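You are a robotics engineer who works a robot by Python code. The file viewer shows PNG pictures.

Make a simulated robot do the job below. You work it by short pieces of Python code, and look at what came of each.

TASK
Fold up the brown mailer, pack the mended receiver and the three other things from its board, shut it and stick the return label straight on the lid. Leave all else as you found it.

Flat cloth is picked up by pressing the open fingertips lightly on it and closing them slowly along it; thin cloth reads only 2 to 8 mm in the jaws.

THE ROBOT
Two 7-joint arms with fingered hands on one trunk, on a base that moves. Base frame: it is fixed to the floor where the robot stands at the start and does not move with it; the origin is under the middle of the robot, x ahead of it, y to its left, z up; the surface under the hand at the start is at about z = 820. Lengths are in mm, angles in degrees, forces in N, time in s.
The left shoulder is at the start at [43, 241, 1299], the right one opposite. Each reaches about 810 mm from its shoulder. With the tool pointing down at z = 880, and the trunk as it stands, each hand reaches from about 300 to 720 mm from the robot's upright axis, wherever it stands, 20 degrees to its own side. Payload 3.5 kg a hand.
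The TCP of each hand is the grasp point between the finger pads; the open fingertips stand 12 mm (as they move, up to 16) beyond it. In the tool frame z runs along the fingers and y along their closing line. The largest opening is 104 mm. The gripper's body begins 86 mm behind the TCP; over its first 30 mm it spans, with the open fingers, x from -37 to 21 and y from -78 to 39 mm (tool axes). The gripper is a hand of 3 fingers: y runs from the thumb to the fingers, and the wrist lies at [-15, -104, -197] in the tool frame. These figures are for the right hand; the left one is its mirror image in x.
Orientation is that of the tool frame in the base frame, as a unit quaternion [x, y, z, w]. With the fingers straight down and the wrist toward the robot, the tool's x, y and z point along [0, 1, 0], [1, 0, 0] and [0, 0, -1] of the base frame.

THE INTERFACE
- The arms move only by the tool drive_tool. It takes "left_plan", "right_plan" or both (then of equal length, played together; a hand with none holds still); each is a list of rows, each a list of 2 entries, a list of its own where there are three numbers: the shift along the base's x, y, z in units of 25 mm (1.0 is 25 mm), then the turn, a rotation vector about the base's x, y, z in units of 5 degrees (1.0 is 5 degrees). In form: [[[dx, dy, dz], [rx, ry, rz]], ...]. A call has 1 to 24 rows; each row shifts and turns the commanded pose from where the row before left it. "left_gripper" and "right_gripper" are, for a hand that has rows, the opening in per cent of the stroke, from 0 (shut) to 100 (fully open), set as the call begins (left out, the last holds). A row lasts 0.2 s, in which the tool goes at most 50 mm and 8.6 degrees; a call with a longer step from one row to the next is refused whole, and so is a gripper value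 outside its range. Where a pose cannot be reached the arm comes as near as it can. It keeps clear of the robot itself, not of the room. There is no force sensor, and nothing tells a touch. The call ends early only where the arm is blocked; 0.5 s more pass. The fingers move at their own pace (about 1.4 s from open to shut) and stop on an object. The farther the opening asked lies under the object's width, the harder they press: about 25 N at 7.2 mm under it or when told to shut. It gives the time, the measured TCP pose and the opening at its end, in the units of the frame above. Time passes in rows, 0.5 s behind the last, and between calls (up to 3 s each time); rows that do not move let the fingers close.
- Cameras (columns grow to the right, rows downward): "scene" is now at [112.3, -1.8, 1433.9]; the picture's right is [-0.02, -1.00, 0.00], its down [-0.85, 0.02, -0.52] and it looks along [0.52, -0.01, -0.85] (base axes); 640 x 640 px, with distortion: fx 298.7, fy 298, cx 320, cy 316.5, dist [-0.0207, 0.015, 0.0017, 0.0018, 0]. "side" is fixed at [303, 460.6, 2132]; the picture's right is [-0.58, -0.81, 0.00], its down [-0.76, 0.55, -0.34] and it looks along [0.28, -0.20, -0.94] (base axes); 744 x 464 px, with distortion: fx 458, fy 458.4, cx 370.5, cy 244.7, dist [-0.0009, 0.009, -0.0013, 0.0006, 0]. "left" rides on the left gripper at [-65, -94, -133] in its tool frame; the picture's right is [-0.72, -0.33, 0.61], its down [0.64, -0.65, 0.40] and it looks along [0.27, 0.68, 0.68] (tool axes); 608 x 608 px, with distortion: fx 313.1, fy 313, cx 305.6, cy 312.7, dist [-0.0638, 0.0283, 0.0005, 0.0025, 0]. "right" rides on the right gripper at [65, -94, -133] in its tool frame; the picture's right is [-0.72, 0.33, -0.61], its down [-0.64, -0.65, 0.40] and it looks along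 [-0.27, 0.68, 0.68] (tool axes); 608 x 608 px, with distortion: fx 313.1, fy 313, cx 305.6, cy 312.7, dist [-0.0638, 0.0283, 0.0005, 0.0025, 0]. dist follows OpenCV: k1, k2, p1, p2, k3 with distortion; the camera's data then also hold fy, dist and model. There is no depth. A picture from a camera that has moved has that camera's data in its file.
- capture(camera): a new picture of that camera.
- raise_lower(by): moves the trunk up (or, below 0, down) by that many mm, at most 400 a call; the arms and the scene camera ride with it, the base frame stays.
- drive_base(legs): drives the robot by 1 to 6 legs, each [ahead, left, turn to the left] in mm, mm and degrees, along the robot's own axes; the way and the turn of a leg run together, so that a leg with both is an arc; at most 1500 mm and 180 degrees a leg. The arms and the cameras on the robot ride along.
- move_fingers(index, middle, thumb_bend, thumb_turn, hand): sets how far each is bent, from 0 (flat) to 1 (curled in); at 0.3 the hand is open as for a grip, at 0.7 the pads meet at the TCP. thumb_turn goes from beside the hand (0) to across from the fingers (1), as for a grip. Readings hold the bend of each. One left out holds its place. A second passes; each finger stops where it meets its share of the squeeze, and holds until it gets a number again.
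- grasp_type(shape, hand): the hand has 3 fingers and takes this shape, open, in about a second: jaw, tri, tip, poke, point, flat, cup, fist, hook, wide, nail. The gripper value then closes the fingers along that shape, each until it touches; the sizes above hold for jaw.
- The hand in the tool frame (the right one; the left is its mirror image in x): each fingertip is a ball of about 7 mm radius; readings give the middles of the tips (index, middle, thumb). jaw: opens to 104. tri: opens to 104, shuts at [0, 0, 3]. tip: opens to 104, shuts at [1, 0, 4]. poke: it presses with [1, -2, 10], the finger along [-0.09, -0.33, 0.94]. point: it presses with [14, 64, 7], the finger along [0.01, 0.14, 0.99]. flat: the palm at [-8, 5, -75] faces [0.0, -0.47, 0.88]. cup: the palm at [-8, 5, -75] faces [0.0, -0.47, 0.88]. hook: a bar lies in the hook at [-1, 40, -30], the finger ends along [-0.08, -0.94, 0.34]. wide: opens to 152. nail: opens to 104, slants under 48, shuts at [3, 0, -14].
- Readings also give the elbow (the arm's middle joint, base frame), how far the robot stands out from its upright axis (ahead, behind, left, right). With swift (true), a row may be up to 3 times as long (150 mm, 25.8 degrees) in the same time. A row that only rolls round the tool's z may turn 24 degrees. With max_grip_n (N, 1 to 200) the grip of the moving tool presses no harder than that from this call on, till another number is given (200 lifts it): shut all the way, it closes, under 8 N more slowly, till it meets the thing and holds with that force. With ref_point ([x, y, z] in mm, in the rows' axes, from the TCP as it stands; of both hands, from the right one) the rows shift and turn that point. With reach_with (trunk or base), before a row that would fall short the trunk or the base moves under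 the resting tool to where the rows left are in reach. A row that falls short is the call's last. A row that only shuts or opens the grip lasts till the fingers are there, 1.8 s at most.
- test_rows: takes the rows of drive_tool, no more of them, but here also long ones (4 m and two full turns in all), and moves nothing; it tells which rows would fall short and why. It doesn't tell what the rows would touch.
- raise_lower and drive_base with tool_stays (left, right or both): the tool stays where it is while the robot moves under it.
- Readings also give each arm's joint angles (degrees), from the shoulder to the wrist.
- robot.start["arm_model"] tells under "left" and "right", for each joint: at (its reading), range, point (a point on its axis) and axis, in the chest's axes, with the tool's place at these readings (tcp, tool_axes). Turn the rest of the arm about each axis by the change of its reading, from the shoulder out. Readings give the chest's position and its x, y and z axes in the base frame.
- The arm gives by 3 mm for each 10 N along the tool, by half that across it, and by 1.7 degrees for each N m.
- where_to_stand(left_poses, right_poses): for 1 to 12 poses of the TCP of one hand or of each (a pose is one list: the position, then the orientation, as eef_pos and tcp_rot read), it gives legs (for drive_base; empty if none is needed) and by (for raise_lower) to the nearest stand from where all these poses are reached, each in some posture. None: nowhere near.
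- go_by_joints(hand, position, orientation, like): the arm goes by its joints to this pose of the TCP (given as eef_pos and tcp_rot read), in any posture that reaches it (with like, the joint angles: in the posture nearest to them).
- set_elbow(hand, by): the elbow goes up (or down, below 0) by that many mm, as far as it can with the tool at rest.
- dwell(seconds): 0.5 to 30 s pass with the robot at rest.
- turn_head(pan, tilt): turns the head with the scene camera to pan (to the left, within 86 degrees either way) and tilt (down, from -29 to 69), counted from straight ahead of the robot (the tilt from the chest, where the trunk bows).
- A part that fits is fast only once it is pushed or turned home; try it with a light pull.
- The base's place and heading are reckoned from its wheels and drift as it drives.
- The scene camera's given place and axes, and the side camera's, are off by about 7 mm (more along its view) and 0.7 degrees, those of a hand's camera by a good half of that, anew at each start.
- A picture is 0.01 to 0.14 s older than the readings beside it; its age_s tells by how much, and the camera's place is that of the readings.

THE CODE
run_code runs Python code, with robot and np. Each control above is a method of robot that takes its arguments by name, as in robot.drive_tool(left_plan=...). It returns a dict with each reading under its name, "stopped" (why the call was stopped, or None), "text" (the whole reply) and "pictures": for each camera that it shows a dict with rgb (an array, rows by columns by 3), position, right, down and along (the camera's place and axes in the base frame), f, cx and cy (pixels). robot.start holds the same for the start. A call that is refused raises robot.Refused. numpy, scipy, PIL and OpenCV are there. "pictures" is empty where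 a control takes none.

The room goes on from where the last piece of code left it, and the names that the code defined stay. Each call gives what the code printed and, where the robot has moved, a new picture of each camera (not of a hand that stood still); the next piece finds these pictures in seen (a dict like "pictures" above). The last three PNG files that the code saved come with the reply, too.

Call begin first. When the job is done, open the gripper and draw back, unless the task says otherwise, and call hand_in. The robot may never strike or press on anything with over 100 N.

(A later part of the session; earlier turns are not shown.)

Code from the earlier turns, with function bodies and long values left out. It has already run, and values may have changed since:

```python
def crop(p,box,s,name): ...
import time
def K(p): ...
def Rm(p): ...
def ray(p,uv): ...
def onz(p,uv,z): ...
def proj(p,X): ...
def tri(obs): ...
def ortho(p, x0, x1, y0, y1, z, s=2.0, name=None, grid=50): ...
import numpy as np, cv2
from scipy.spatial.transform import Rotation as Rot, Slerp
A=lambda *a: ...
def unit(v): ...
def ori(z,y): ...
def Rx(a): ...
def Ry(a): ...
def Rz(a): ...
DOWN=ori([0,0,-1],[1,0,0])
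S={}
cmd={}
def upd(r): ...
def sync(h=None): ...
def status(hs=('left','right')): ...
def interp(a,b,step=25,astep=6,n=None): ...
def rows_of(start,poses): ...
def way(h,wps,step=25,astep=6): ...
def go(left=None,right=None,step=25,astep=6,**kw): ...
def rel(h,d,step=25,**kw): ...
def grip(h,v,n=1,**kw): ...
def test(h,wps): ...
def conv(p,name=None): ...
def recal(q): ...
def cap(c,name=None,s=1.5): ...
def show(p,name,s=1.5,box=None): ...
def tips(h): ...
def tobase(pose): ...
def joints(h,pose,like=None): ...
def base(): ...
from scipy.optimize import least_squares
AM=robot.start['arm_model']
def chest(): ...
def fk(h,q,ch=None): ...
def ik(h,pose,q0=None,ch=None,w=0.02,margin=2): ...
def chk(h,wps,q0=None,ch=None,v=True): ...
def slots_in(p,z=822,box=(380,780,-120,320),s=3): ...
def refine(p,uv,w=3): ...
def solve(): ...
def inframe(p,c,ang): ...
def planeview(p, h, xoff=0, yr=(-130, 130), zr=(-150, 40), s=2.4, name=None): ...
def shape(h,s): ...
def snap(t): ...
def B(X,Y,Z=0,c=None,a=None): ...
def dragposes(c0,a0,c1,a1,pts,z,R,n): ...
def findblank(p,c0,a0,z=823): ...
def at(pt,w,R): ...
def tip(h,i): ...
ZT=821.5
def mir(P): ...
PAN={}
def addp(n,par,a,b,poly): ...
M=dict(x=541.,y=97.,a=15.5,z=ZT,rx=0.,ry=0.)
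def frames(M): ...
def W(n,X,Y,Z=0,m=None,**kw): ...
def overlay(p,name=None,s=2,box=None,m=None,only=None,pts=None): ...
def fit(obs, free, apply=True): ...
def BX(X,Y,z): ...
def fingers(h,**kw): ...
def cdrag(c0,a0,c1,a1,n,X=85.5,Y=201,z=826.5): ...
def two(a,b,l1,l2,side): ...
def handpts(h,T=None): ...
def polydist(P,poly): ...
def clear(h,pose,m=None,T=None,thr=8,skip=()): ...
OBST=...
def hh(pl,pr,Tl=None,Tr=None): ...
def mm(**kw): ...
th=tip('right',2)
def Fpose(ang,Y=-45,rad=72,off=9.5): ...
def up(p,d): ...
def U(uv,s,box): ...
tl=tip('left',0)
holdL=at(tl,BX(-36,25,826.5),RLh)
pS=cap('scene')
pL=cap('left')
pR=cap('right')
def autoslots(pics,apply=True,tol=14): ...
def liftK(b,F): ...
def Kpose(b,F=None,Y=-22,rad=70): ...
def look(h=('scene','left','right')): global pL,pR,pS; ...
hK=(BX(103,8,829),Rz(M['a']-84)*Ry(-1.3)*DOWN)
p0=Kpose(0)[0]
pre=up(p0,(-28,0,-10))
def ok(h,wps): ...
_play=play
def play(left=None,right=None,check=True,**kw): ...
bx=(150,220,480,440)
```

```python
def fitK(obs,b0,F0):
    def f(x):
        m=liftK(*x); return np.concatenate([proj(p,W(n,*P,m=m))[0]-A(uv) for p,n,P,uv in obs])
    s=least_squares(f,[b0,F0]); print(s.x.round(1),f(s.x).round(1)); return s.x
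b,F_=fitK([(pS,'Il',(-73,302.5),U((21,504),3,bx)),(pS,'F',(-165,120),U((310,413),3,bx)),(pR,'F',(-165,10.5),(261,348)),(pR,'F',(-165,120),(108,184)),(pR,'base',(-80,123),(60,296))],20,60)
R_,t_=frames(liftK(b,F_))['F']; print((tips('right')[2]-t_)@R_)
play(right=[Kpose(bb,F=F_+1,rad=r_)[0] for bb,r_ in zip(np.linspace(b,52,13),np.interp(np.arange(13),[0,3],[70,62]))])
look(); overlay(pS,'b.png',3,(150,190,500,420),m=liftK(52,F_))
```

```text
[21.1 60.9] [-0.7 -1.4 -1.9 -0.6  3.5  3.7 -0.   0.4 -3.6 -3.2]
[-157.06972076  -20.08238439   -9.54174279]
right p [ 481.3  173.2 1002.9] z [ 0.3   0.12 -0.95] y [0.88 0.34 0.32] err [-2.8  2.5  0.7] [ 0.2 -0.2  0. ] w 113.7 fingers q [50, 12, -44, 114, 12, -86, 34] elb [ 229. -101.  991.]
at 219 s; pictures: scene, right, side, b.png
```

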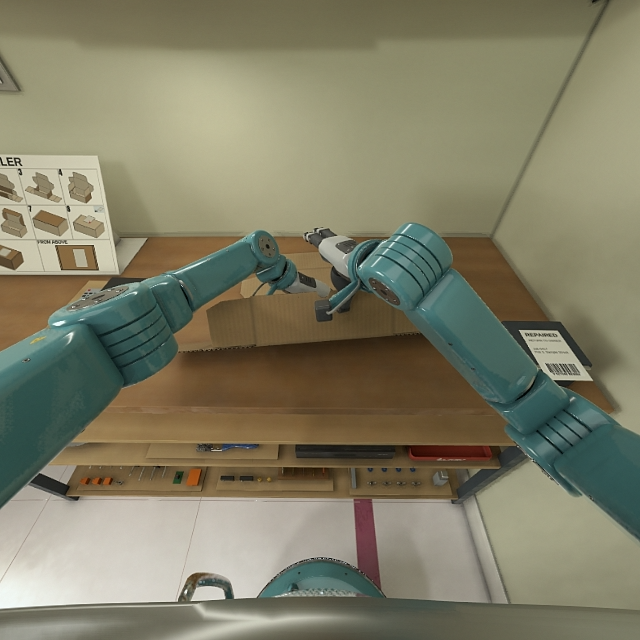

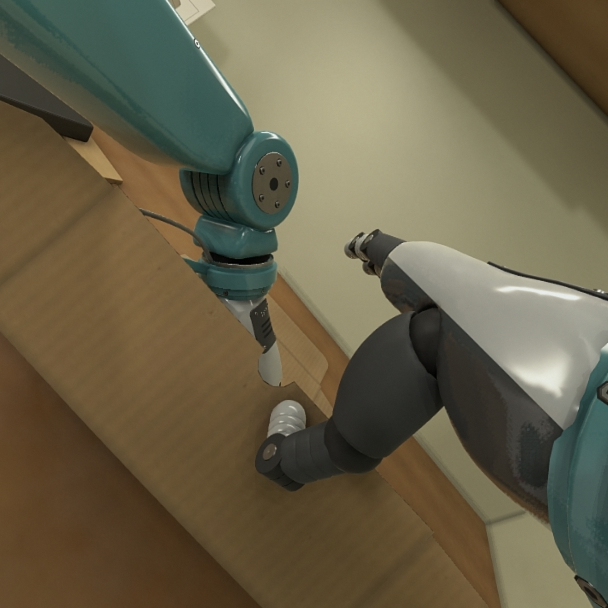

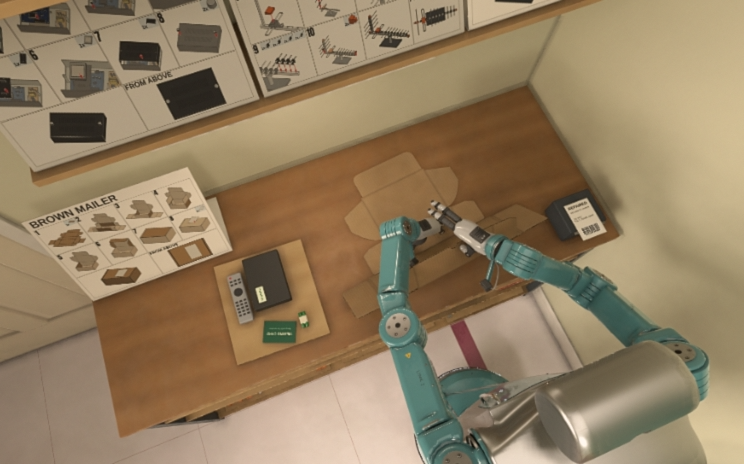

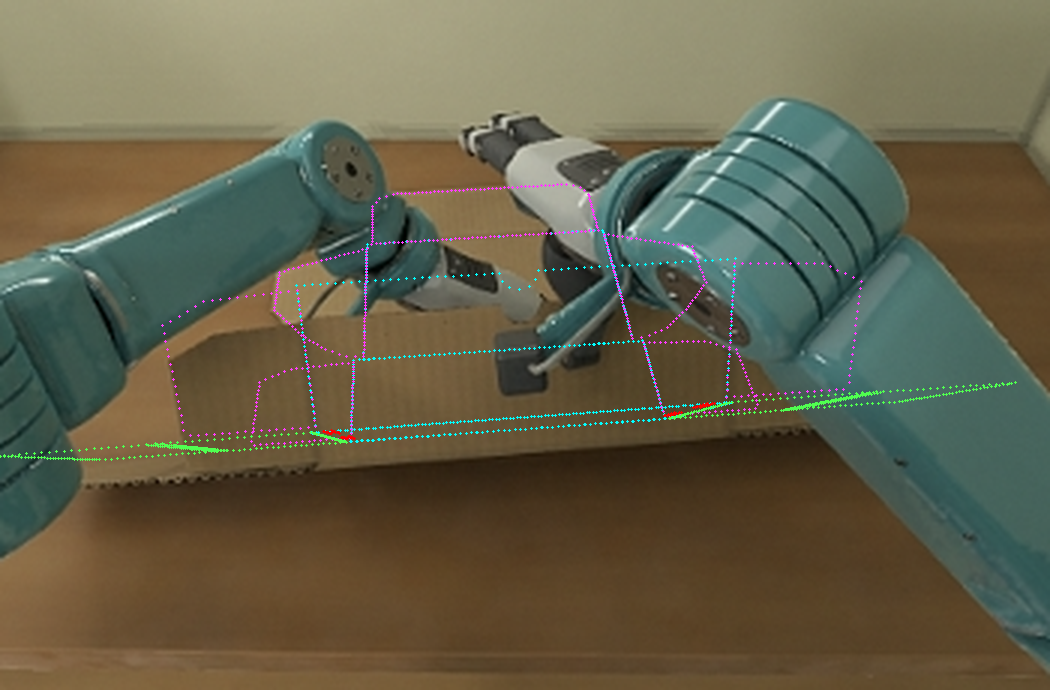

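```python
bx2=(150,190,500,420)
b,F_=fitK([(pS,'base',(-80,123),U((316,471),3,bx2)),(pS,'F',(-165,120),U((303,321),3,bx2)),(pR,'F',(-165,120),(116,185)),(pR,'F',(-165,-10.5),(294,382))],43,72)
R_,t_=frames(liftK(b,F_))['F']; print((tips('right')[2]-t_)@R_)
for bb,ff in ((b,F_),(48,74),(52,74),(56,74)):
    p,m=Kpose(bb,F=ff,rad=66); print(bb,clear('left',S['left'],m,skip=('K',),thr=25),hh(S['left'],p))
```

```text
[45.9 70.8] [-1.1 -2.9 -1.  -1.5  0.3  1.1  1.4  2.8]
[-153.85794428  -19.08032105   -9.89531645]
45.86028191948849 {'base:index': 21, 'base:thumb': 14, 'F:cam': 11, 'eFl:cam': 15, 'table:index': 6, 'table:middle': 5, 'table:thumb': 4} (43, 'wrist', 'index')
48 {'base:index': 21, 'base:thumb': 14, 'F:cam': 4, 'eFl:cam': 9, 'table:index': 6, 'table:middle': 5, 'table:thumb': 4} (43, 'wrist', 'index')
52 {'base:index': 21, 'base:thumb': 14, 'F:wrist': 22, 'F:cam': -2, 'eFl:wrist': 24, 'eFl:cam': 3, 'table:index': 6, 'table:middle': 5, 'table:thumb': 4} (45, 'wrist', 'index')
56 {'base:index': 21, 'base:thumb': 14, 'base:cam': 16, 'F:wrist': 8, 'F:cam': -8, 'eFl:wrist': 10, 'eFl:cam': -1, 'Sl:cam': 21, 'table:index': 6, 'table:middle': 5, 'table:thumb': 4} (48, 'wrist', 'index')
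at 219 s; pictures: none, as the robot has not moved
```

```python
play(right=[Kpose(bb,F=72,rad=72)[0] for bb in (47,48,49.5)],quiet=True)
back=[Kpose(bb,F=ff,rad=70)[0] for bb,ff in zip(np.linspace(47,12,12),np.linspace(70,47,12))]
play(right=back); print(tips('left').round(1))
look(); overlay(pS,'b.png',3,bx,m=liftK(14,48))
```

```text
right p [363.1 162.5 910.5] z [ 0.41  0.16 -0.9 ] y [0.84 0.33 0.44] err [-4.3  4.2  0.5] [ 0.  -0.1  0.1] w 113.4 fingers q [24, 23, -56, 133, -16, -74, 45] elb [ 110. -155.  931.]
[[561.1 143.2 832.1]
 [577.1 145.3 831.3]
 [542.5 254.8 831. ]]
at 225 s; pictures: scene, right, side, b.png
```

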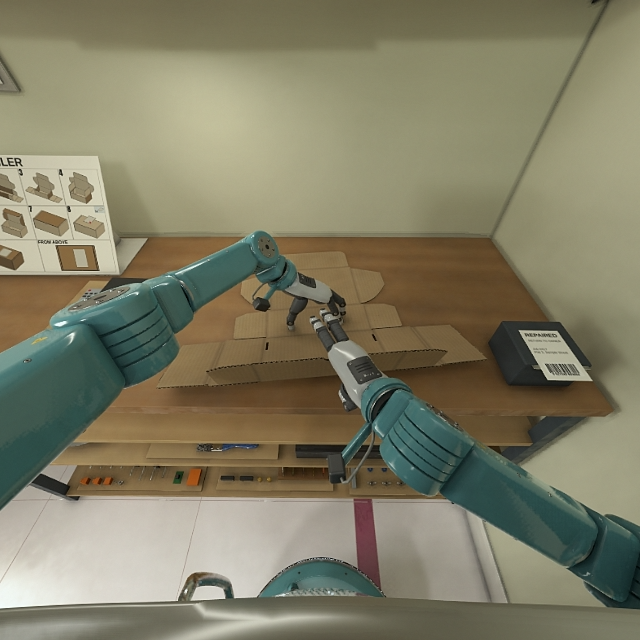

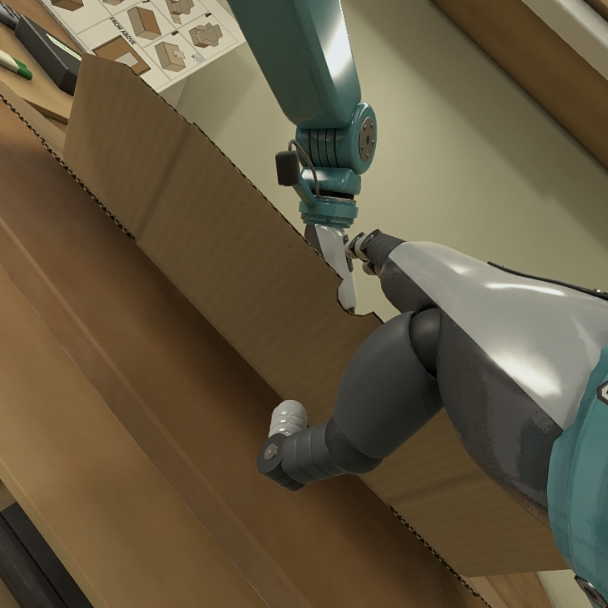

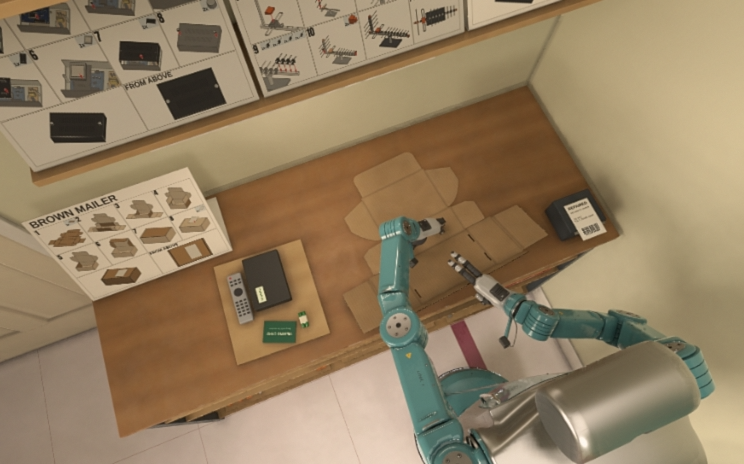

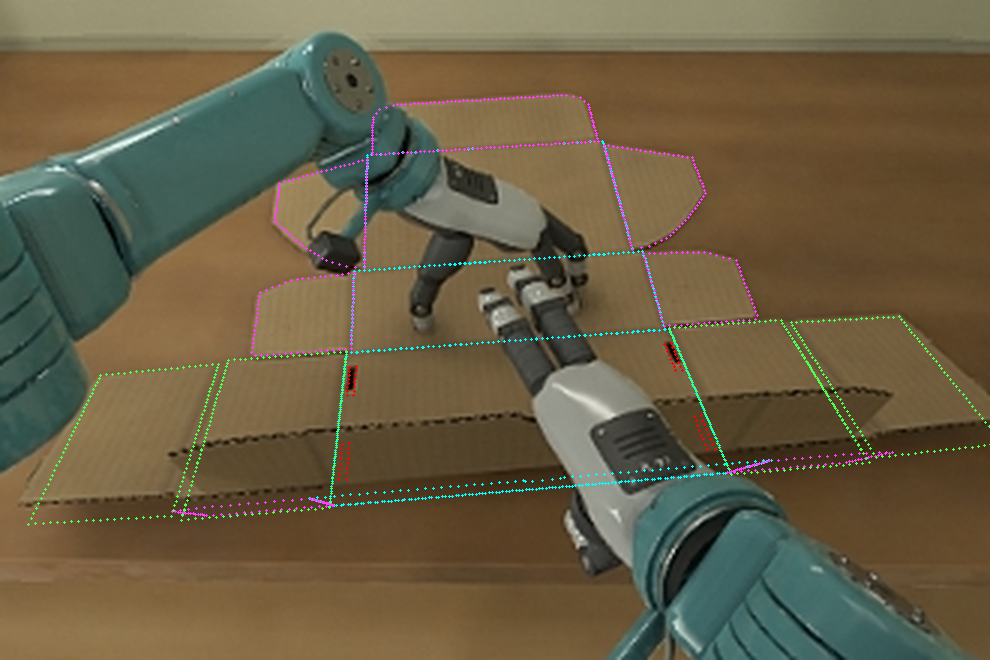

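```python
go(right=[up(cmd['right'],(-22,-5,0)),up(cmd['right'],(-25,-60,85))],step=15,quiet=True)
go(left=up(hK,25),step=5,quiet=True); go(left=[up(hK,100),(A(480,360,1000),Rz(-60)*Ry(-10)*DOWN)],quiet=True)
go(right=(A(400,20,1000),Rz(20)*Ry(-20)*DOWN))
look(); overlay(pS,'b.png',3,bx,m=liftK(21,55))
lib5=r'''
_AX={h:np.array([unit(a) for a in AM[h]['axis']]) for h in AM}; _PT={h:A(AM[h]['point']) for h in AM}
def fkj(h,q,ch):
    m=AM[h]; c,C=ch; R=C.copy(); t=c.copy(); pts=np.zeros((7,3)); ax=np.zeros((7,3))
    for i in range(7):
        a=_AX[h][i]; p=_PT[h][i]; pts[i]=R@p+t; ax[i]=R@a
        Ri=cv2.Rodrigues(a*np.radians(q[i]-m['at'][i]))[0]; t=t+R@(p-Ri@p); R=R@Ri
    return R@A(m['tcp'])+t,R@A(m['tool_axes']).T,pts,ax
def ikf(h,pose,q0=None,ch=None,it=40):
    rg=A(AM[h]['range']); lo,hi=rg[:,0]+3,rg[:,1]-3; lo[3]=18
    q=np.clip(A(S['r'][h+'_joint angles'] if q0 is None else q0),lo,hi); ch=ch or chest(); Rt=pose[1].as_matrix()
    for k in range(it):
        p,R,pts,ax=fkj(h,q,ch); e=np.r_[pose[0]-p,200*cv2.Rodrigues(Rt@R.T)[0].ravel()]
        if np.abs(e).max()<.5: break
        J=np.vstack([np.cross(ax,p-pts).T,200*ax.T]); w=np.ones(7)
        for _ in range(2):
            Jw=J*w; dq=w*(Jw.T@np.linalg.solve(Jw@Jw.T+300*np.eye(6),e)); 
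            bad=((q<=lo)&(dq<0))|((q>=hi)&(dq>0))
            if not bad.any(): break
            w[bad]=0
        dq=np.degrees(dq); q=np.clip(q+dq*min(1,20/max(np.abs(dq).max(),1e-6)),lo,hi)
    return q,float(np.linalg.norm(e)),pts
def OR(yaw,tilt,roll=0): return Rz(yaw)*Rx(roll)*Ry(-tilt)*DOWN
def minclear(h,pose,m,T=None,ign=()):
    c=clear(h,pose,m,T,thr=40); c={k:v for k,v in c.items() if k not in ign and k.split(':')[1] not in ign}
    return (min(c.values()),min(c,key=c.get)) if c else (40,'')
def search(h,pt,keys,T=None,ign=(),yaws=range(-120,121,15),tilts=range(-20,81,15),rolls=range(-45,46,15),ch=None,other=None,To=None,top=8,cap_=25):
    # keys: list of (world point, model)
    ch=ch or chest(); res=[]
    for y in yaws:
        for t in tilts:
            for r in rolls:
                R=OR(y,t,r); best=(99,'')
                for w,m in keys:
                    p=at(pt,w,R); wr=p[0]+R.apply([15 if h=='left' else -15,-104,-197])
                    sh=ch[0]+ch[1]@A(20,240.5 if h=='left' else -240.5,0)
                    if np.linalg.norm(wr-sh)>585: best=(-99,''); break
                    best=min(best,minclear(h,p,m,T,ign))
                    if other is not None:
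                        d=hh(p,other,T,To) if h=='left' else hh(other,p,To,T); best=min(best,(d[0]-15,'hand'))
                    if best[0]<-3: break
                if best[0]>=-3: res.append((best,y,t,r))
    res.sort(key=lambda a:(-min(a[0][0],cap_),abs(a[3])+abs(a[1])*.3)); n=0
    for best,y,t,r in res:
        q=None; e=0
        for w,m in keys:
            q,e_,pts=ikf(h,at(pt,w,OR(y,t,r)),q,ch); e=max(e,e_)
        if e<2:
            print((y,t,r),best,q.round().astype(int).tolist(),'elb',pts[3].round()); n+=1
            if n>=top: break
    print(len(res),'clear')
'''
open('lib5.py','w').write(lib5); exec(lib5)
```

```text
right hand would fall short: row 6, 7, 8, 9 (row 6: joint 4 at its end (1 is at the shoulder); short by 15.0 mm and 0.0 degrees; the last pose is in reach with the trunk moved by 100.0 mm; with reach_with the robot looks for a place from which the rows are in reach)
Traceback (most recent call last):
  File "code49", line 2, in <module>
    go(right=[up(cmd['right'],(-22,-5,0)),up(cmd['right'],(-25,-60,85))],step=15,quiet=True)
    ~~^^^^^^^^^^^^^^^^^^^^^^^^^^^^^^^^^^^^^^^^^^^^^^^^^^^^^^^^^^^^^^^^^^^^^^^^^^^^^^^^^^^^^^
  File "code45", line 12, in play
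    if v is not None and (len(v)>1 and np.linalg.norm(A(v[-1][0])-cmd[h][0])>0 or len(v)>3) and not ok(h,list(v)): raise RuntimeError('would fall short')
                                                                                                                   ^^^^^^^^^^^^^^^^^^^^^^^^^^^^^^^^^^^^^^
RuntimeError: would fall short
at 227 s; pictures: scene, side
```

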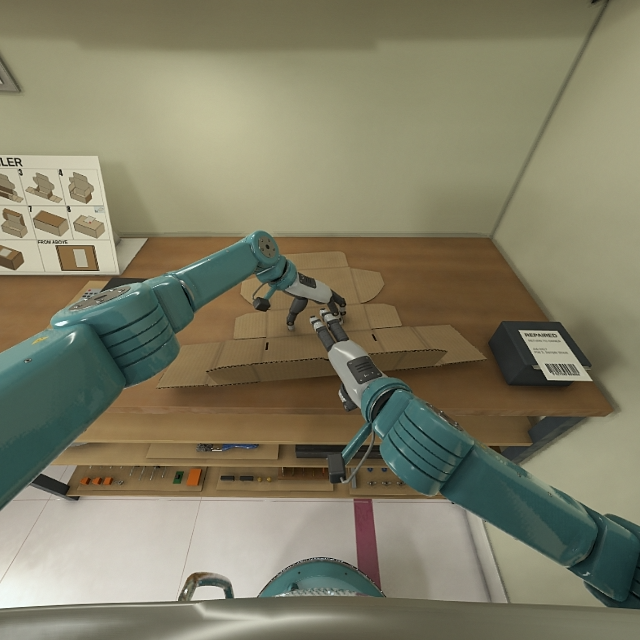

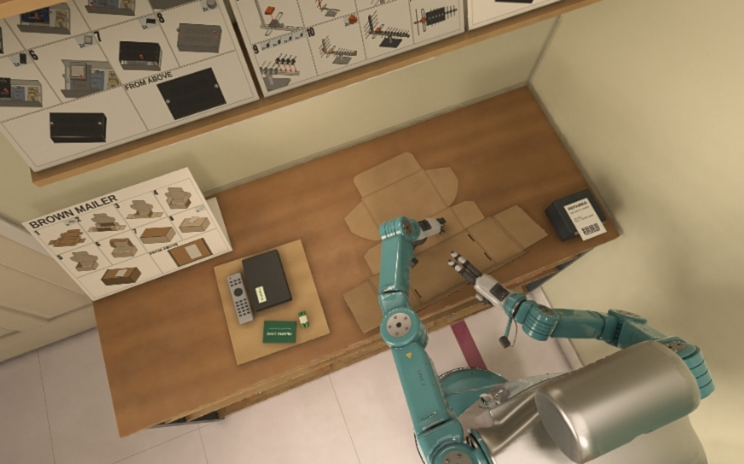

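```python
print(tips('right').round(),W('F',-165,-22,m=liftK(21,55)).round())
go(right=[up(cmd['right'],(0,0,40)),up(cmd['right'],(8,0,85)),(A(430,60,1030),Rz(20)*Ry(-15)*DOWN)],step=15)
go(left=up(hK,25),step=5,quiet=True); go(left=[up(hK,100),(A(480,360,1000),Rz(-60)*Ry(-10)*DOWN)],quiet=True)
look(); overlay(pS,'b.png',3,bx,m=liftK(21,55))
lib5=r'''
_AX={h:np.array([unit(a) for a in AM[h]['axis']]) for h in AM}; _PT={h:A(AM[h]['point']) for h in AM}
def fkj(h,q,ch):
    m=AM[h]; c,C=ch; R=C.copy(); t=c.copy(); pts=np.zeros((7,3)); ax=np.zeros((7,3))
    for i in range(7):
        a=_AX[h][i]; p=_PT[h][i]; pts[i]=R@p+t; ax[i]=R@a
        Ri=cv2.Rodrigues(a*np.radians(q[i]-m['at'][i]))[0]; t=t+R@(p-Ri@p); R=R@Ri
    return R@A(m['tcp'])+t,R@A(m['tool_axes']).T,pts,ax
def ikf(h,pose,q0=None,ch=None,it=40):
    rg=A(AM[h]['range']); lo,hi=rg[:,0]+3,rg[:,1]-3; lo[3]=18
    q=np.clip(A(S['r'][h+'_joint angles'] if q0 is None else q0),lo,hi); ch=ch or chest(); Rt=pose[1].as_matrix()
    for k in range(it):
        p,R,pts,ax=fkj(h,q,ch); e=np.r_[pose[0]-p,200*cv2.Rodrigues(Rt@R.T)[0].ravel()]
        if np.abs(e).max()<.5: break
        J=np.vstack([np.cross(ax,p-pts).T,200*ax.T]); w=np.ones(7)
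        for _ in range(2):
            Jw=J*w; dq=w*(Jw.T@np.linalg.solve(Jw@Jw.T+300*np.eye(6),e)); 
            bad=((q<=lo)&(dq<0))|((q>=hi)&(dq>0))
            if not bad.any(): break
            w[bad]=0
        dq=np.degrees(dq); q=np.clip(q+dq*min(1,20/max(np.abs(dq).max(),1e-6)),lo,hi)
    return q,float(np.linalg.norm(e)),pts
def OR(yaw,tilt,roll=0): return Rz(yaw)*Rx(roll)*Ry(-tilt)*DOWN
def minclear(h,pose,m,T=None,ign=()):
    c=clear(h,pose,m,T,thr=40); c={k:v for k,v in c.items() if k not in ign and k.split(':')[1] not in ign}
    return (min(c.values()),min(c,key=c.get)) if c else (40,'')
def search(h,pt,keys,T=None,ign=(),yaws=range(-120,121,15),tilts=range(-20,81,15),rolls=range(-45,46,15),ch=None,other=None,To=None,top=8,cap_=25):
    ch=ch or chest(); res=[]
    for y in yaws:
        for t in tilts:
            for r in rolls:
                R=OR(y,t,r); best=(99,'')
                for w,m in keys:
                    p=at(pt,w,R); wr=p[0]+R.apply([15 if h=='left' else -15,-104,-197])
                    sh=ch[0]+ch[1]@A(20,240.5 if h=='left' else -240.5,0)
                    if np.linalg.norm(wr-sh)>585: best=(-99,''); break
                    best=min(best,minclear(h,p,m,T,ign))
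                    if other is not None:
                        d=hh(p,other,T,To) if h=='left' else hh(other,p,To,T); best=min(best,(d[0]-15,'hand'))
                    if best[0]<-3: break
                if best[0]>=-3: res.append((best,y,t,r))
    res.sort(key=lambda a:(-min(a[0][0],cap_),abs(a[3])+abs(a[1])*.3)); n=0
    for best,y,t,r in res:
        q=None; e=0
        for w,m in keys:
            q,e_,pts=ikf(h,at(pt,w,OR(y,t,r)),q,ch); e=max(e,e_)
        if e<2:
            print((y,t,r),best,q.round().astype(int).tolist(),'elb',pts[3].round()); n+=1
            if n>=top: break
    print(len(res),'clear')
'''
open('lib5.py','w').write(lib5); exec(lib5)
```

```text
[[430. 201. 973.]
 [448. 184. 974.]
 [330. 151. 909.]] [365. 151. 962.]
right p [ 428.6   63.2 1029. ] z [ 0.25  0.09 -0.96] y [0.9  0.33 0.26] err [-1.4  3.2 -1. ] [ 0.2 -0.2  0.3] w 113.4 fingers q [44, 26, -28, 134, 27, -97, 30] elb [ 198. -178.  989.]
at 237 s; pictures: scene, right, left, side, b.png
```

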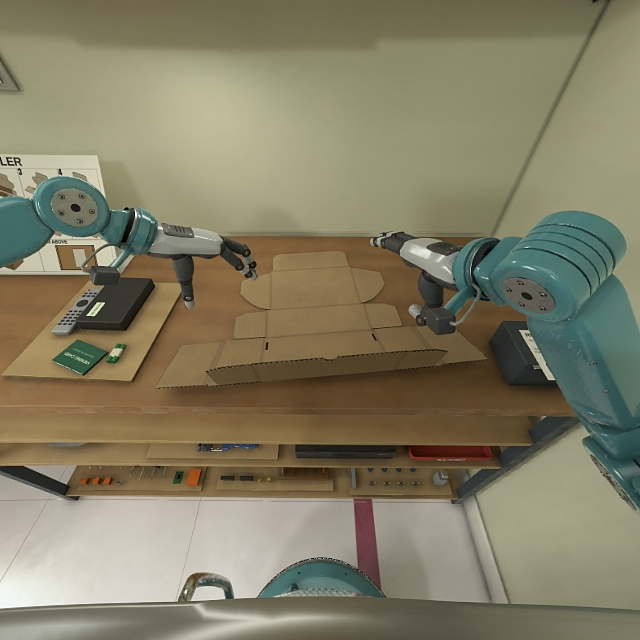

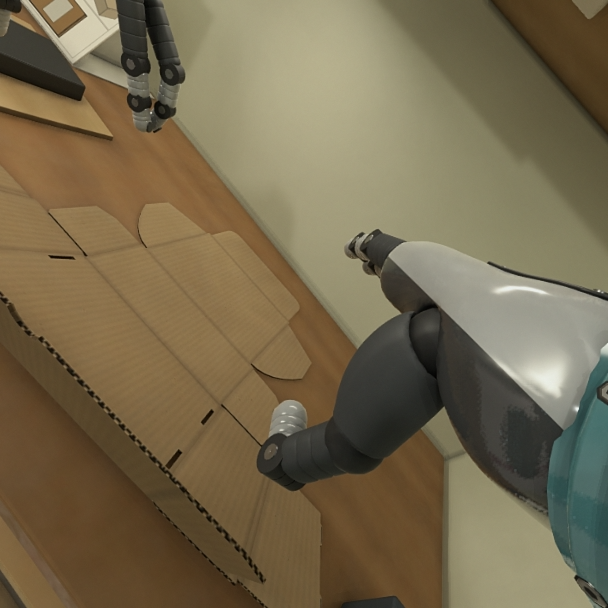

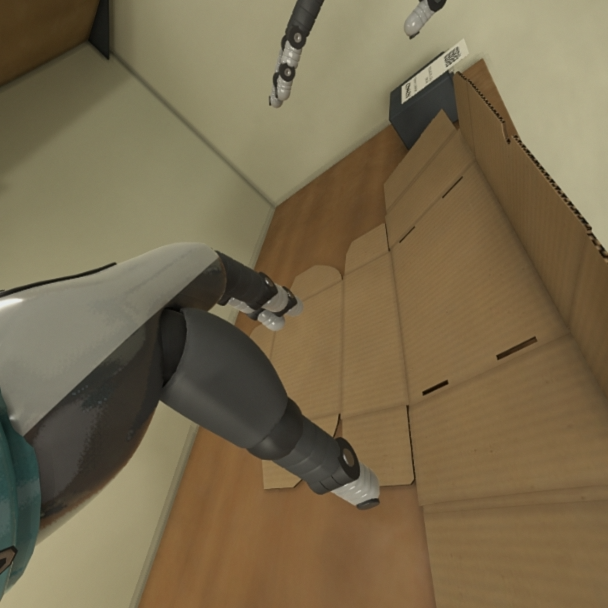

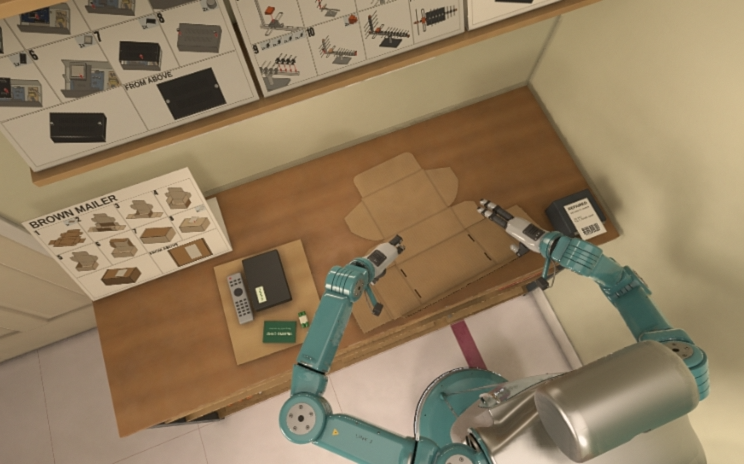

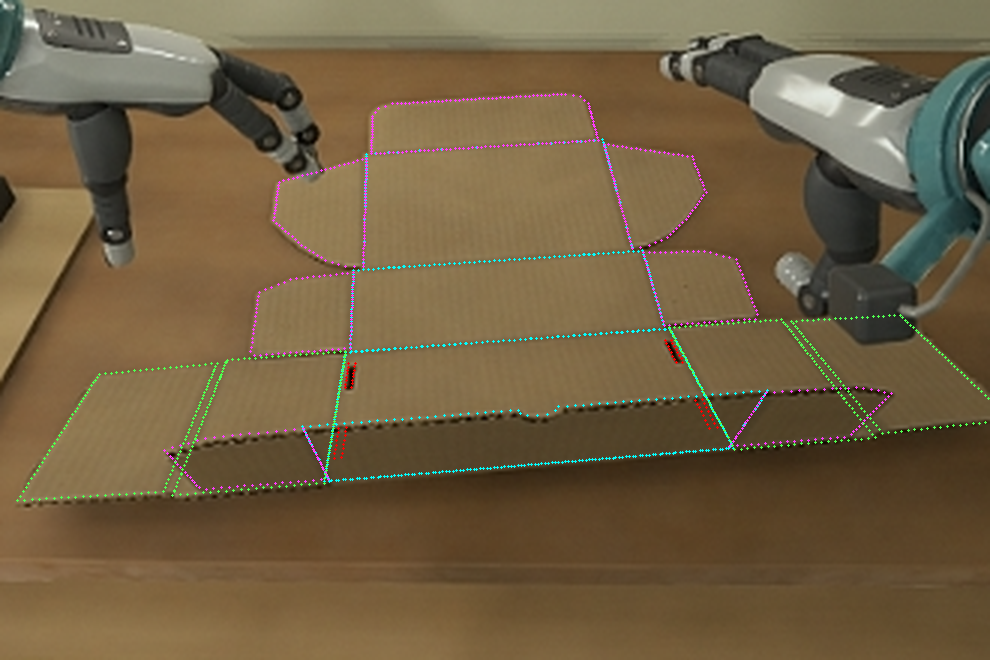

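```python
lib6=r'''
DF={}
for n,pp in PAN.items():
    lo=pp['poly'][:,:2].min(0)-70; hi=pp['poly'][:,:2].max(0)+70; sz=(hi-lo).astype(int)+1
    im=np.ones((sz[1],sz[0]),np.uint8); cv2.fillPoly(im,[np.round(pp['poly'][:,:2]-lo).astype(np.int32)],0)
    DF[n]=(lo,cv2.distanceTransform(im,cv2.DIST_L2,5))
def vclear(P,r,m,skip=()):
    F=frames(m); out=np.full(P.shape[:2],60.,np.float32)
    for n in PAN:
        if n in skip: continue
        R,t=F[n]; Q=(P-t.astype(np.float32))@R.astype(np.float32); lo,D=DF[n]
        i=np.clip((Q[...,1]-lo[1]+.5).astype(int),0,D.shape[0]-1); j=np.clip((Q[...,0]-lo[0]+.5).astype(int),0,D.shape[1]-1)
        out=np.minimum(out,np.hypot(D[i,j],Q[...,2])-r-1.4)
    for nm,(lo,hi) in OBST.items():
        out=np.minimum(out,np.linalg.norm(np.maximum(np.maximum(A(lo)-P,P-A(hi)),0),axis=2)-r)
    return out
GRID=Rot.random(9000,random_state=1); _g=GRID.as_matrix(); GRID=GRID[(_g[:,2,2]<0.45)]
def feas(h,pt,w,m,T=None,ch=None,other=None,To=None,G=None,need=8,cone=None,near=30):
    G=GRID if G is None else G; Rm_=G.as_matrix(); ch=ch or chest(); pt=A(pt); w=A(w)
    sh=ch[0]+ch[1]@A(20,240.5 if h=='left' else -240.5,0)
    wr=w+Rm_@(A(15 if h=='left' else -15,-104,-197)-pt); d=np.linalg.norm(wr-sh,axis=1)
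    k=(d<570)&(d>235)
    if cone is not None: k&=cone(Rm_)
    idx=np.nonzero(k)[0]
    P,r,lab=handpts(h,T); req=np.minimum(need,(np.linalg.norm(P-pt,axis=1)-12)*need/near)
    req=np.where(req<0,-4,req)
    X=(np.einsum('nij,kj->nki',Rm_[idx],P-pt)+w).astype(np.float32)
    c=vclear(X,r,m); good=(c>=req).all(1); far=req>=need; cl=c[:,far].min(1)
    if other is not None:
        Q,s,_=handpts('right' if h=='left' else 'left',To); Q=other[0]+other[1].apply(Q)
        for a in np.nonzero(good)[0]:
            dd=(np.linalg.norm(X[a][:,None]-Q[None],axis=2)-r[:,None]-s[None]).min(); cl[a]=min(cl[a],dd-10); good[a]=dd>20
    return idx[good],cl[good]
def plan(h,pt,keys,T=None,ch=None,wc=1.0,ntry=150,G=None,q0=None,**kw):
    G=GRID if G is None else G; ch=ch or chest(); Ls=[]
    for key in keys:
        w,m=key[:2]; kk=dict(kw)
        if len(key)>2: kk['cone']=key[2]
        idx,cl=feas(h,pt,w,m,T,ch,G=G,**kk); o=np.argsort(-np.minimum(cl,25)+np.random.RandomState(0).rand(len(cl))*8)[:ntry*3]; L_=[]
        for a in o:
            q,e,pts=ikf(h,at(pt,w,G[idx[a]]),q0,ch,it=25)
            if e<1.5 and pts[3][1]>-290 and pts[3][2]>885: L_.append((idx[a],cl[a],q))
            if len(L_)>=ntry: break
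        print(len(idx),len(L_),end=' | '); Ls.append(L_)
        if not L_: return None
    def nc(L_):
        rg=A(AM[h]['range']); return np.array([wc*(25-min(c,25))+0.7*np.maximum(0,20-np.minimum(q-rg[:,0],rg[:,1]-q)).sum()+0.5*max(0,40-q[3]) for i,c,q in L_])
    cost=nc(Ls[0]); back=[]
    for a,b in zip(Ls[:-1],Ls[1:]):
        qa=G[[x[0] for x in a]].as_quat(); qb=G[[x[0] for x in b]].as_quat()
        ang=2*np.degrees(np.arccos(np.clip(np.abs(qb@qa.T),0,1))); dq=np.abs(np.array([x[2] for x in b])[:,None]-np.array([x[2] for x in a])[None]).max(2)
        t=cost[None]+ang**2/40+dq*0.15; back.append(t.argmin(1)); cost=t.min(1)+nc(b)
    j=[int(cost.argmin())]
    for bk in back[::-1]: j.append(int(bk[j[-1]]))
    j=j[::-1]; out=[]; print()
    for L_,k in zip(Ls,j):
        i,c,q=L_[k]; Mx=G[i].as_matrix(); print('z',Mx[:,2].round(2),'y',Mx[:,1].round(2),'cl',round(float(c)),q.round().astype(int).tolist()); out.append(G[i])
    return out
'''
open('lib6.py','w').write(lib6); exec(lib6)
k=BX(78.5,0,ZT); M.update(F=55,K=20)
TLJ=A([[-6,58,3],[11,58.6,4.2],[-.6,-59.5,2]]); TRJ=TLJ*A(-1,1,1)
def mK(K): return mm(K=K,L=np.interp(K,[20,45],[0,12]),Wl=np.interp(K,[20,45],[0,-12]))
ptL=A(2.5,58.3,3.6)
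keys=[(W('Wl',250,150,-10.5,m=mK(K)),mK(K)) for K in (20,45,70,95,117)]
print([k[0].round() for k in keys])
t0=time.time(); c,C=chest()
for dx in (0,50):
    Rs=plan('left',ptL,keys,TLJ,ch=(c+A(dx,0,0),C)); print(time.time()-t0)
```

```text
[array([677., 357., 870.]), array([636., 350., 944.]), array([573., 343., 984.]), array([499., 335., 994.]), array([436., 328., 976.])]
0 0 | 0.07251906394958496
1 1 | 0 0 | 0.3020310401916504
at 237 s; pictures: none, as the robot has not moved
```

```python
for dx in (0,60):
  ch=(c+A(dx,0,0),C)
  for nm,X,Y in (('Wl',250,150),('Wl',215,145),('eKl',150,140),('L',185,100)):
    print(dx,nm,X,Y,[len(feas('left',ptL,W(nm,X,Y,-10.5,m=mK(K)),mK(K),TLJ,ch,need=5,near=60)[0]) for K in (20,45,70,95,117)],
      [len(feas('left',tl,W(nm,X,Y,-9.5,m=mK(K)),mK(K),A([[-13.9,61.7,.2],[10.3,-7.6,-57.7],[-16.7,31.6,-26.8]]),ch,need=5,near=60)[0]) for K in (20,45,70,95,117)])
```

```text
0 Wl 250 150 [1, 0, 36, 228, 691] [0, 0, 4, 102, 869]
0 Wl 215 145 [3, 0, 17, 173, 522] [0, 0, 4, 52, 662]
0 eKl 150 140 [0, 6, 38, 72, 153] [0, 4, 27, 63, 401]
0 L 185 100 [0, 0, 1, 13, 209] [0, 0, 0, 24, 466]
60 Wl 250 150 [4, 2, 99, 361, 1008] [2, 3, 4, 394, 1302]
60 Wl 215 145 [6, 3, 75, 283, 822] [3, 4, 6, 278, 1077]
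60 eKl 150 140 [0, 20, 53, 113, 359] [1, 19, 38, 176, 730]
60 L 185 100 [0, 0, 10, 46, 493] [0, 0, 0, 186, 824]
at 237 s; pictures: none, as the robot has not moved
```

```python
def vchest(x,y,hd):
    b=base(); c,C=chest(); R=Rz(hd-b[2]).as_matrix()
    return (A(x,y,0)+R@(c-A(b[0],b[1],0)),R@C)
ch=vchest(-10,200,-25)
TLP=A([[-13.9,61.7,.2],[10.3,-7.6,-57.7],[-16.7,31.6,-26.8]]); TRP=TLP*A(-1,1,1)
def mE(K): return mm(K=K,eKl=np.interp(K,[20,45],[0,-12]),L=np.interp(K,[20,90,117],[-3,0,3]))
for nm,X,Y,mf in (('Wl',235,150,mK),('eKl',150,135,mE)):
    keys=[(W(nm,X,Y,-10.5,m=mf(K)),mf(K)) for K in (20,45,70,95,117)]
    print(nm); Rs=plan('left',ptL,keys,TLJ,ch=ch,need=6,near=60)
    print(nm,'point'); Rs=plan('left',TLP[0],keys,TLP,ch=ch,need=6,near=60)
```

```text
Wl
12 12 | 31 31 | 196 150 | 822 150 | 1501 150 | 
z [-0.27 -0.94  0.19] y [ 0.55 -0.31 -0.77] cl 25 [47, 59, -57, 38, 161, -78, 26]
z [-0.47 -0.88  0.03] y [ 0.53 -0.31 -0.79] cl 20 [68, 73, -82, 59, 160, -75, 30]
z [-0.66 -0.72 -0.23] y [ 0.51 -0.2  -0.84] cl 30 [85, 80, -85, 80, 136, -79, 46]
z [-0.85 -0.47 -0.23] y [ 0.34 -0.17 -0.92] cl 45 [93, 75, -89, 85, 131, -94, 53]
z [-0.85 -0.47 -0.23] y [ 0.34 -0.17 -0.92] cl 55 [90, 84, -90, 102, 130, -86, 58]
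Wl point
3 3 | 4 4 | 41 37 | 1048 150 | 2008 150 | 
z [ 0.08 -0.97  0.24] y [ 0.62 -0.14 -0.77] cl 24 [2, 64, -15, 77, 161, -41, 33]
z [-0.09 -0.91  0.41] y [ 0.81 -0.31 -0.5 ] cl 28 [-8, 52, 4, 81, 161, -53, 17]
z [-0.31 -0.95  0.08] y [ 0.9  -0.32 -0.29] cl 25 [-27, 62, 16, 95, 161, -51, -1]
z [-0.87 -0.49  0.08] y [ 0.31 -0.67 -0.67] cl 25 [71, 77, -86, 70, 158, -95, 13]
z [-0.93 -0.36 -0.03] y [ 0.27 -0.66 -0.7 ] cl 38 [74, 82, -88, 86, 150, -90, 12]
eKl
1 1 | 18 18 | 40 37 | 197 150 | 708 150 | 
z [-0.41 -0.91  0.07] y [ 0.05 -0.1  -0.99] cl 14 [68, 59, -90, 44, 153, -84, 54]
z [-0.68 -0.73  0.06] y [ 0.34 -0.38 -0.86] cl 16 [67, 60, -87, 44, 155, -89, 24]
z [-0.81 -0.59  0.06] y [ 0.39 -0.62 -0.68] cl 22 [65, 59, -85, 42, 159, -97, 5]
z [-0.94 -0.33 -0.1 ] y [ 0.32 -0.72 -0.62] cl 22 [71, 59, -87, 48, 148, -100, -5]
z [-0.95 -0.25 -0.18] y [ 0.31 -0.71 -0.64] cl 33 [72, 65, -88, 64, 143, -92, -2]
eKl point
6 5 | 5 5 | 43 37 | 524 150 | 1208 150 | 
z [-0.5  -0.87 -0.06] y [ 0.19 -0.05 -0.98] cl 19 [70, 67, -90, 61, 146, -75, 52]
z [-0.4  -0.91  0.12] y [ 0.15 -0.19 -0.97] cl 15 [65, 72, -88, 66, 159, -73, 50]
z [-0.51 -0.85  0.16] y [-0.14 -0.11 -0.98] cl 11 [74, 63, -92, 52, 153, -94, 63]
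z [-0.44 -0.9  -0.04] y [-0.12  0.11 -0.99] cl 22 [81, 75, -94, 81, 141, -79, 84]
z [-0.44 -0.9  -0.04] y [-0.12  0.11 -0.99] cl 29 [80, 79, -94, 89, 141, -75, 86]
at 237 s; pictures: none, as the robot has not moved
```

```python
def mK(K): return mm(K=K,L=np.interp(K,[20,45,90],[0,10,14]),Wl=np.interp(K,[20,45],[0,-12]))
res=[]
for X in (-45,-30,-15,0):
  for Y in (0,30):
    for yaw in (45,60,75,90):
      for lean in (0,10,20,30):
        for op in (1.0,0.6):
          T=TRJ*A(1,op,1); R=Rz(M['a']+yaw)*Rx(-lean)*Ry(-1.3)*DOWN; p=(BX(X,Y,832),R)
          cl=min(minclear('right',p,mK(K),T,ign=('table:index','table:middle','table:thumb','base:index','base:middle','base:thumb')) for K in (116,))
          if cl[0]>8:
              q,e,pts=ikf('right',p,None,ch)
              if e<1.5: res.append((cl,X,Y,yaw,lean,op,q.round().astype(int).tolist(),pts[3].round().tolist()))
res.sort(key=lambda a:-a[0][0]); 
for r_ in res[:10]: print(r_)
qs=A(47,59,-57,38,-19,78,-154)
for z,y in (((-0.27,-0.94,0.19),(0.55,-0.31,-0.77)),((-0.1,-0.97,0.15),(0.6,-0.2,-0.77)),((-0.35,-0.93,0.1),(0.6,-0.3,-0.73))):
    R=ori(z,y); q=qs; print(z)
    for K in (20,45,70,95,117):
        p=at(ptL,W('Wl',240,150,-10.5,m=mK(K)),R); q,e,pts=ikf('left',p,q,ch)
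        print(' ',K,clear('left',p,mK(K),TLJ,thr=14),round(e),q.round().astype(int).tolist(),pts[3].round())
```

```text
((21, 'base:thumbP'), -15, 0, 45, 30, 0.6, [48, -4, -79, 92, 8, -66, 3], [150.0, -84.0, 975.0])
((21, 'base:thumbP'), -15, 30, 45, 30, 0.6, [48, -9, -82, 88, 6, -67, 5], [157.0, -61.0, 978.0])
((18, 'F:thumbP'), -30, 0, 60, 30, 0.6, [49, 2, -79, 96, 20, -59, -13], [144.0, -116.0, 977.0])
((18, 'F:thumbP'), -30, 30, 60, 30, 0.6, [49, -3, -81, 94, 18, -59, -10], [152.0, -94.0, 978.0])
((17, 'T:wrist'), -15, 0, 60, 30, 1.0, [51, 0, -79, 93, 22, -57, -14], [152.0, -111.0, 983.0])
((17, 'T:wrist'), -15, 0, 60, 30, 0.6, [51, 0, -79, 93, 22, -57, -14], [152.0, -111.0, 983.0])
((17, 'T:wrist'), -15, 30, 60, 30, 1.0, [51, -4, -81, 90, 19, -58, -11], [160.0, -89.0, 985.0])
((17, 'T:wrist'), -15, 30, 60, 30, 0.6, [51, -4, -81, 90, 19, -58, -11], [160.0, -89.0, 985.0])
((15, 'T:wrist'), -30, 0, 75, 30, 1.0, [54, 5, -80, 94, 39, -50, -32], [153.0, -139.0, 995.0])
((15, 'T:wrist'), -30, 0, 75, 30, 0.6, [54, 5, -80, 94, 39, -50, -32], [153.0, -139.0, 995.0])
(-0.27, -0.94, 0.19)
  20 {'Wl:indexP': 4, 'Wl:index': -1, 'Wl:middle': 5} 1 [48, 58, -58, 35, -20, 79, -154] [ 375.  554. 1071.]
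  45 {'Wl:indexP': 7, 'Wl:index': 5, 'Wl:middleP': 7, 'Wl:middle': 0} 0 [39, 77, -54, 69, -13, 64, -148] [ 334.  624. 1129.]
  70 {'Wl:indexP': 12, 'Wl:index': 8, 'Wl:middleP': 3, 'Wl:middle': -4} 0 [30, 94, -55, 92, 2, 54, -156] [ 299.  656. 1201.]
  95 {'Wl:indexP': 13, 'Wl:index': 10, 'Wl:middleP': -1, 'Wl:middle': -6} 1 [38, 105, -71, 111, 13, 48, -169] [ 264.  668. 1249.]
  117 {'Wl:indexP': 10, 'Wl:index': 10, 'Wl:middleP': -5, 'Wl:middle': -9} 0 [68, 110, -103, 121, 4, 43, -169] [ 217.  685. 1231.]
(-0.1, -0.97, 0.15)
  20 {'Wl:indexP': 0, 'Wl:index': -1, 'Wl:middleP': 12, 'Wl:middle': 5} 0 [35, 69, -53, 62, -11, 55, -153] [ 338.  607. 1094.]
  45 {'Wl:indexP': 0, 'Wl:index': 0, 'Wl:middleP': 1, 'Wl:middle': 0} 0 [28, 85, -50, 85, -2, 45, -153] [ 312.  646. 1161.]
  70 {'Wl:indexP': 4, 'Wl:index': 4, 'Wl:middleP': -3, 'Wl:middle': -5} 0 [24, 102, -55, 105, 19, 40, -169] [ 286.  660. 1240.]
  95 {'Wl:indexP': 6, 'Wl:index': 6, 'Wl:middleP': -6, 'Wl:middle': -9} 0 [59, 110, -90, 122, 13, 33, -169] [ 226.  681. 1246.]
  117 {'Wl:indexP': 5, 'Wl:index': 5, 'Wl:middleP': -5, 'Wl:middle': -8} 1 [77, 117, -112, 131, 3, 29, -169] [ 177.  691. 1227.]
(-0.35, -0.93, 0.1)
  20 {'Wl:indexP': 1, 'Wl:index': -1, 'Wl:middleP': 13, 'Wl:middle': 6} 0 [51, 57, -59, 34, -24, 80, -159] [ 381.  549. 1076.]
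  45 {'Wl:indexP': 6, 'Wl:index': 4, 'Wl:middleP': 8, 'Wl:middle': 0} 0 [43, 76, -56, 68, -18, 66, -151] [ 338.  621. 1131.]
  70 {'Wl:indexP': 14, 'Wl:index': 7, 'Wl:middleP': 6, 'Wl:middle': -3} 0 [35, 93, -56, 91, -5, 55, -157] [ 300.  656. 1198.]
  95 {'Wl:index': 10, 'Wl:middleP': 2, 'Wl:middle': -6} 1 [39, 105, -69, 110, 6, 48, -169] [ 264.  668. 1249.]
  117 {'Wl:index': 11, 'Wl:middleP': -2, 'Wl:middle': -6} 0 [67, 110, -99, 121, -2, 42, -169] [ 218.  684. 1234.]
at 237 s; pictures: none, as the robot has not moved
```

```python
go(left=(A(520,400,1000),Rz(-50)*Ry(-10)*DOWN),right=(A(420,80,1040),Rz(30)*Ry(-10)*DOWN),quiet=True)
shape('right','jaw'); grip('right',100,n=3,quiet=True)
r=upd(robot.drive_base(legs=[[48,19,0],[0,0,-26]],tool_stays='both')); print(r['stopped'],base()); status(); sync()
upd(robot.turn_head(pan=25,tilt=50))
look(); M.update(K=20); overlay(pS,'b.png',3,(120,160,500,420),m=liftK(21,55)); overlay(pL,'a.png',1.5,m=liftK(21,55))
```

```text
jaw [[6.4, 58.9, 2.3], [-11.0, 64.6, 4.0], [-1.7, -58.1, 1.6]] [0.29, 0.27, 0.31, 0.99] 99.8
None [ -9.27185786 201.06039553 -24.9       ]
left p [520.  405.1 998.7] z [ 0.11 -0.13 -0.98] y [ 0.64 -0.75  0.17] err [ 0.   5.1 -1.3] [-0.1  0.1  0.2] w 103.0 jaw q [84, 108, -84, 126, 98, -36, -12] elb [ 220.  688. 1212.]
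right p [ 420.3   85.5 1039.5] z [ 0.15  0.09 -0.98] y [0.85 0.5  0.18] err [ 0.3  5.5 -0.5] [ 0.2 -0.1  0.7] w 104.0 jaw q [58, 4, -45, 115, 41, -93, 17] elb [ 178. -148. 1021.]
Traceback (most recent call last):
  File "code55", line 6, in <module>
    look(); M.update(K=20); overlay(pS,'b.png',3,(120,160,500,420),m=liftK(21,55)); overlay(pL,'a.png',1.5,m=liftK(21,55))
                            ~~~~~~~^^^^^^^^^^^^^^^^^^^^^^^^^^^^^^^^^^^^^^^^^^^^^^^
  File "code2", line 20, in proj
    uv,_=cv2.projectPoints(c,np.zeros(3),np.zeros(3),K(p),np.array(p['dist'],float))
                                                     ~^^^
TypeError: 'int' object is not callable
at 246 s; pictures: scene, right, left, side
```

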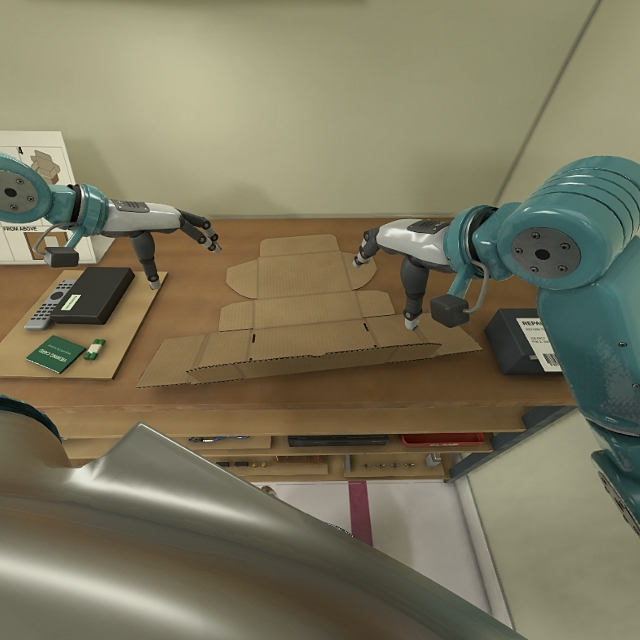

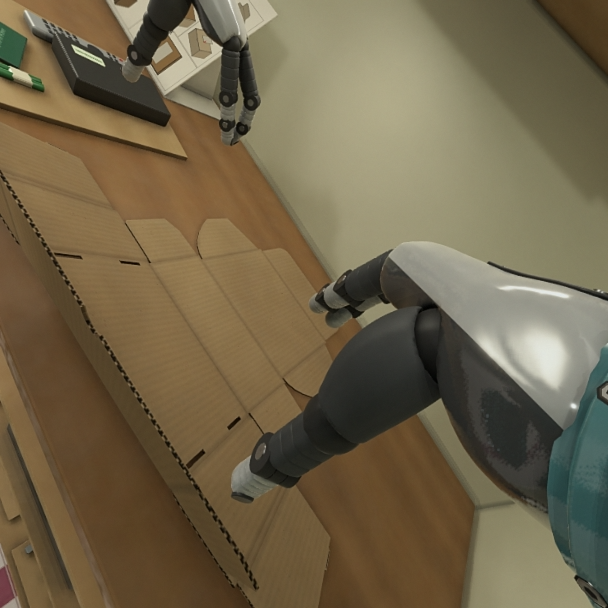

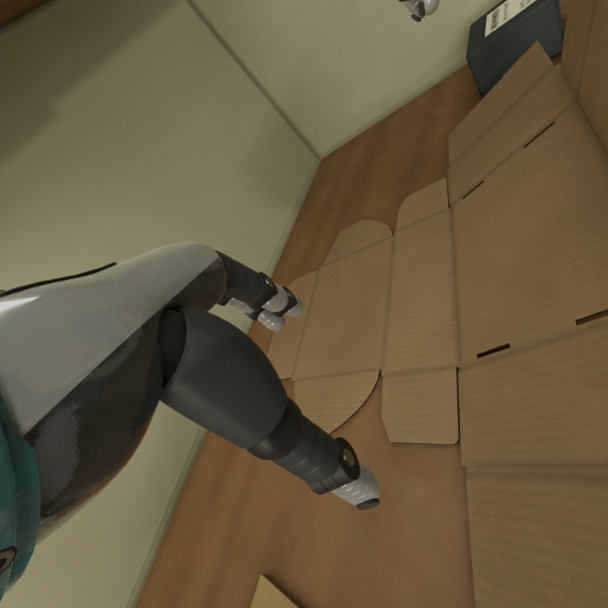

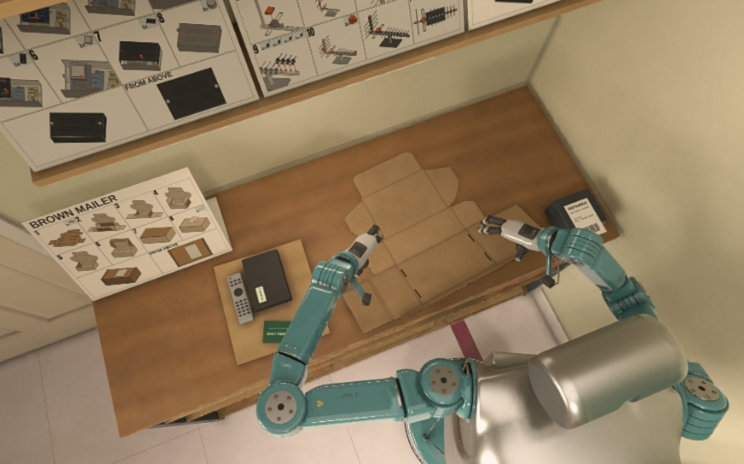

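```python
def Kmat(p): return np.array([[p['f'],0,p['cx']],[0,p.get('fy',p['f']),p['cy']],[0,0,1.]])
def ray(p,uv):
    n=cv2.undistortPointsIter(np.array(uv,float).reshape(-1,1,2),Kmat(p),np.array(p['dist'],float),None,None,(cv2.TERM_CRITERIA_COUNT|cv2.TERM_CRITERIA_EPS,50,1e-9)).reshape(-1,2)
    d=np.c_[n,np.ones(len(n))]@Rm(p)
    return d/np.linalg.norm(d,axis=1,keepdims=True)
def proj(p,X):
    X=np.array(X,float).reshape(-1,3); c=(X-np.array(p['position']))@Rm(p).T
    return cv2.projectPoints(c,np.zeros(3),np.zeros(3),Kmat(p),np.array(p['dist'],float))[0].reshape(-1,2)
M0=dict(M); M.update(liftK(21,55))
fit([(pL,'eKl',(82,119.5),(457,367)),(pL,'eKl',(148,194),(388,441)),(pL,'Wl',(169,111.5),(381,370)),(pR,'Wl',(234,190),(203,220)),(pR,'Wr',(169,-111.5),(285,380)),(pR,'Wl',(169,111.5),(199,257))],['x','y','a'])
k=W('base',78.5,0); a=M['a']; c0=k-Rz(a).apply([78.5,0,0]); M.update(x=c0[0],y=c0[1],z=ZT,ry=0,K=20); print(c0)
hR=(BX(-12,20,831.5),Rz(M['a']+62)*Rx(-26)*Ry(-1.3)*DOWN)
for b,dz in ((21,60),(21,48),(10,23),(0,0)):
    m=liftK(b,55); m['K']=20; print(b,clear('right',up(hR,dz),m,thr=15))
print(clear('right',hR,mK(116),thr=20)); chk('right',[up(hR,100),hR]); ok('right',[up(hR,130),hR])
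```

```text
{'x': 454.2, 'y': 190.7, 'a': 6.7} res [[-0.6, -1.5], [2.1, 0.5], [-1.2, -2.0], [2.2, -1.7], [-5.0, -3.3], [1.7, 1.3]]
[449.02426191 190.11719552 821.5       ]
21 {'base:thumb': 12, 'F:thumbB': 11, 'F:palm': 14}
21 {'base:thumb': 1, 'F:thumbB': 8, 'F:thumbP': 15, 'F:palm': 4, 'F:flange': 12}
10 {'base:index': 8, 'base:thumb': 1}
0 {'base:index': -3, 'base:middle': 4, 'base:thumb': -1, 'table:index': 0, 'table:middle': 7, 'table:thumb': 2}
{'base:index': -3, 'base:middle': 4, 'base:thumb': -1, 'L:flange': 16, 'L:wrist': 14, 'T:flange': 16, 'T:wrist': 1, 'table:index': 0, 'table:middle': 7, 'table:thumb': 2}
right [435. 209. 932.] ep 0 er 0 [60, -6, -71, 98, 34, -72, -14] elb [ 195.  -94. 1020.] wr [ 328.  133. 1113.]
right [435. 209. 832.] ep 0 er 0 [51, -3, -77, 89, 27, -58, -17] elb [164. -91. 983.] wr [ 328.  133. 1013.]
at 246 s; pictures: scene, side
```

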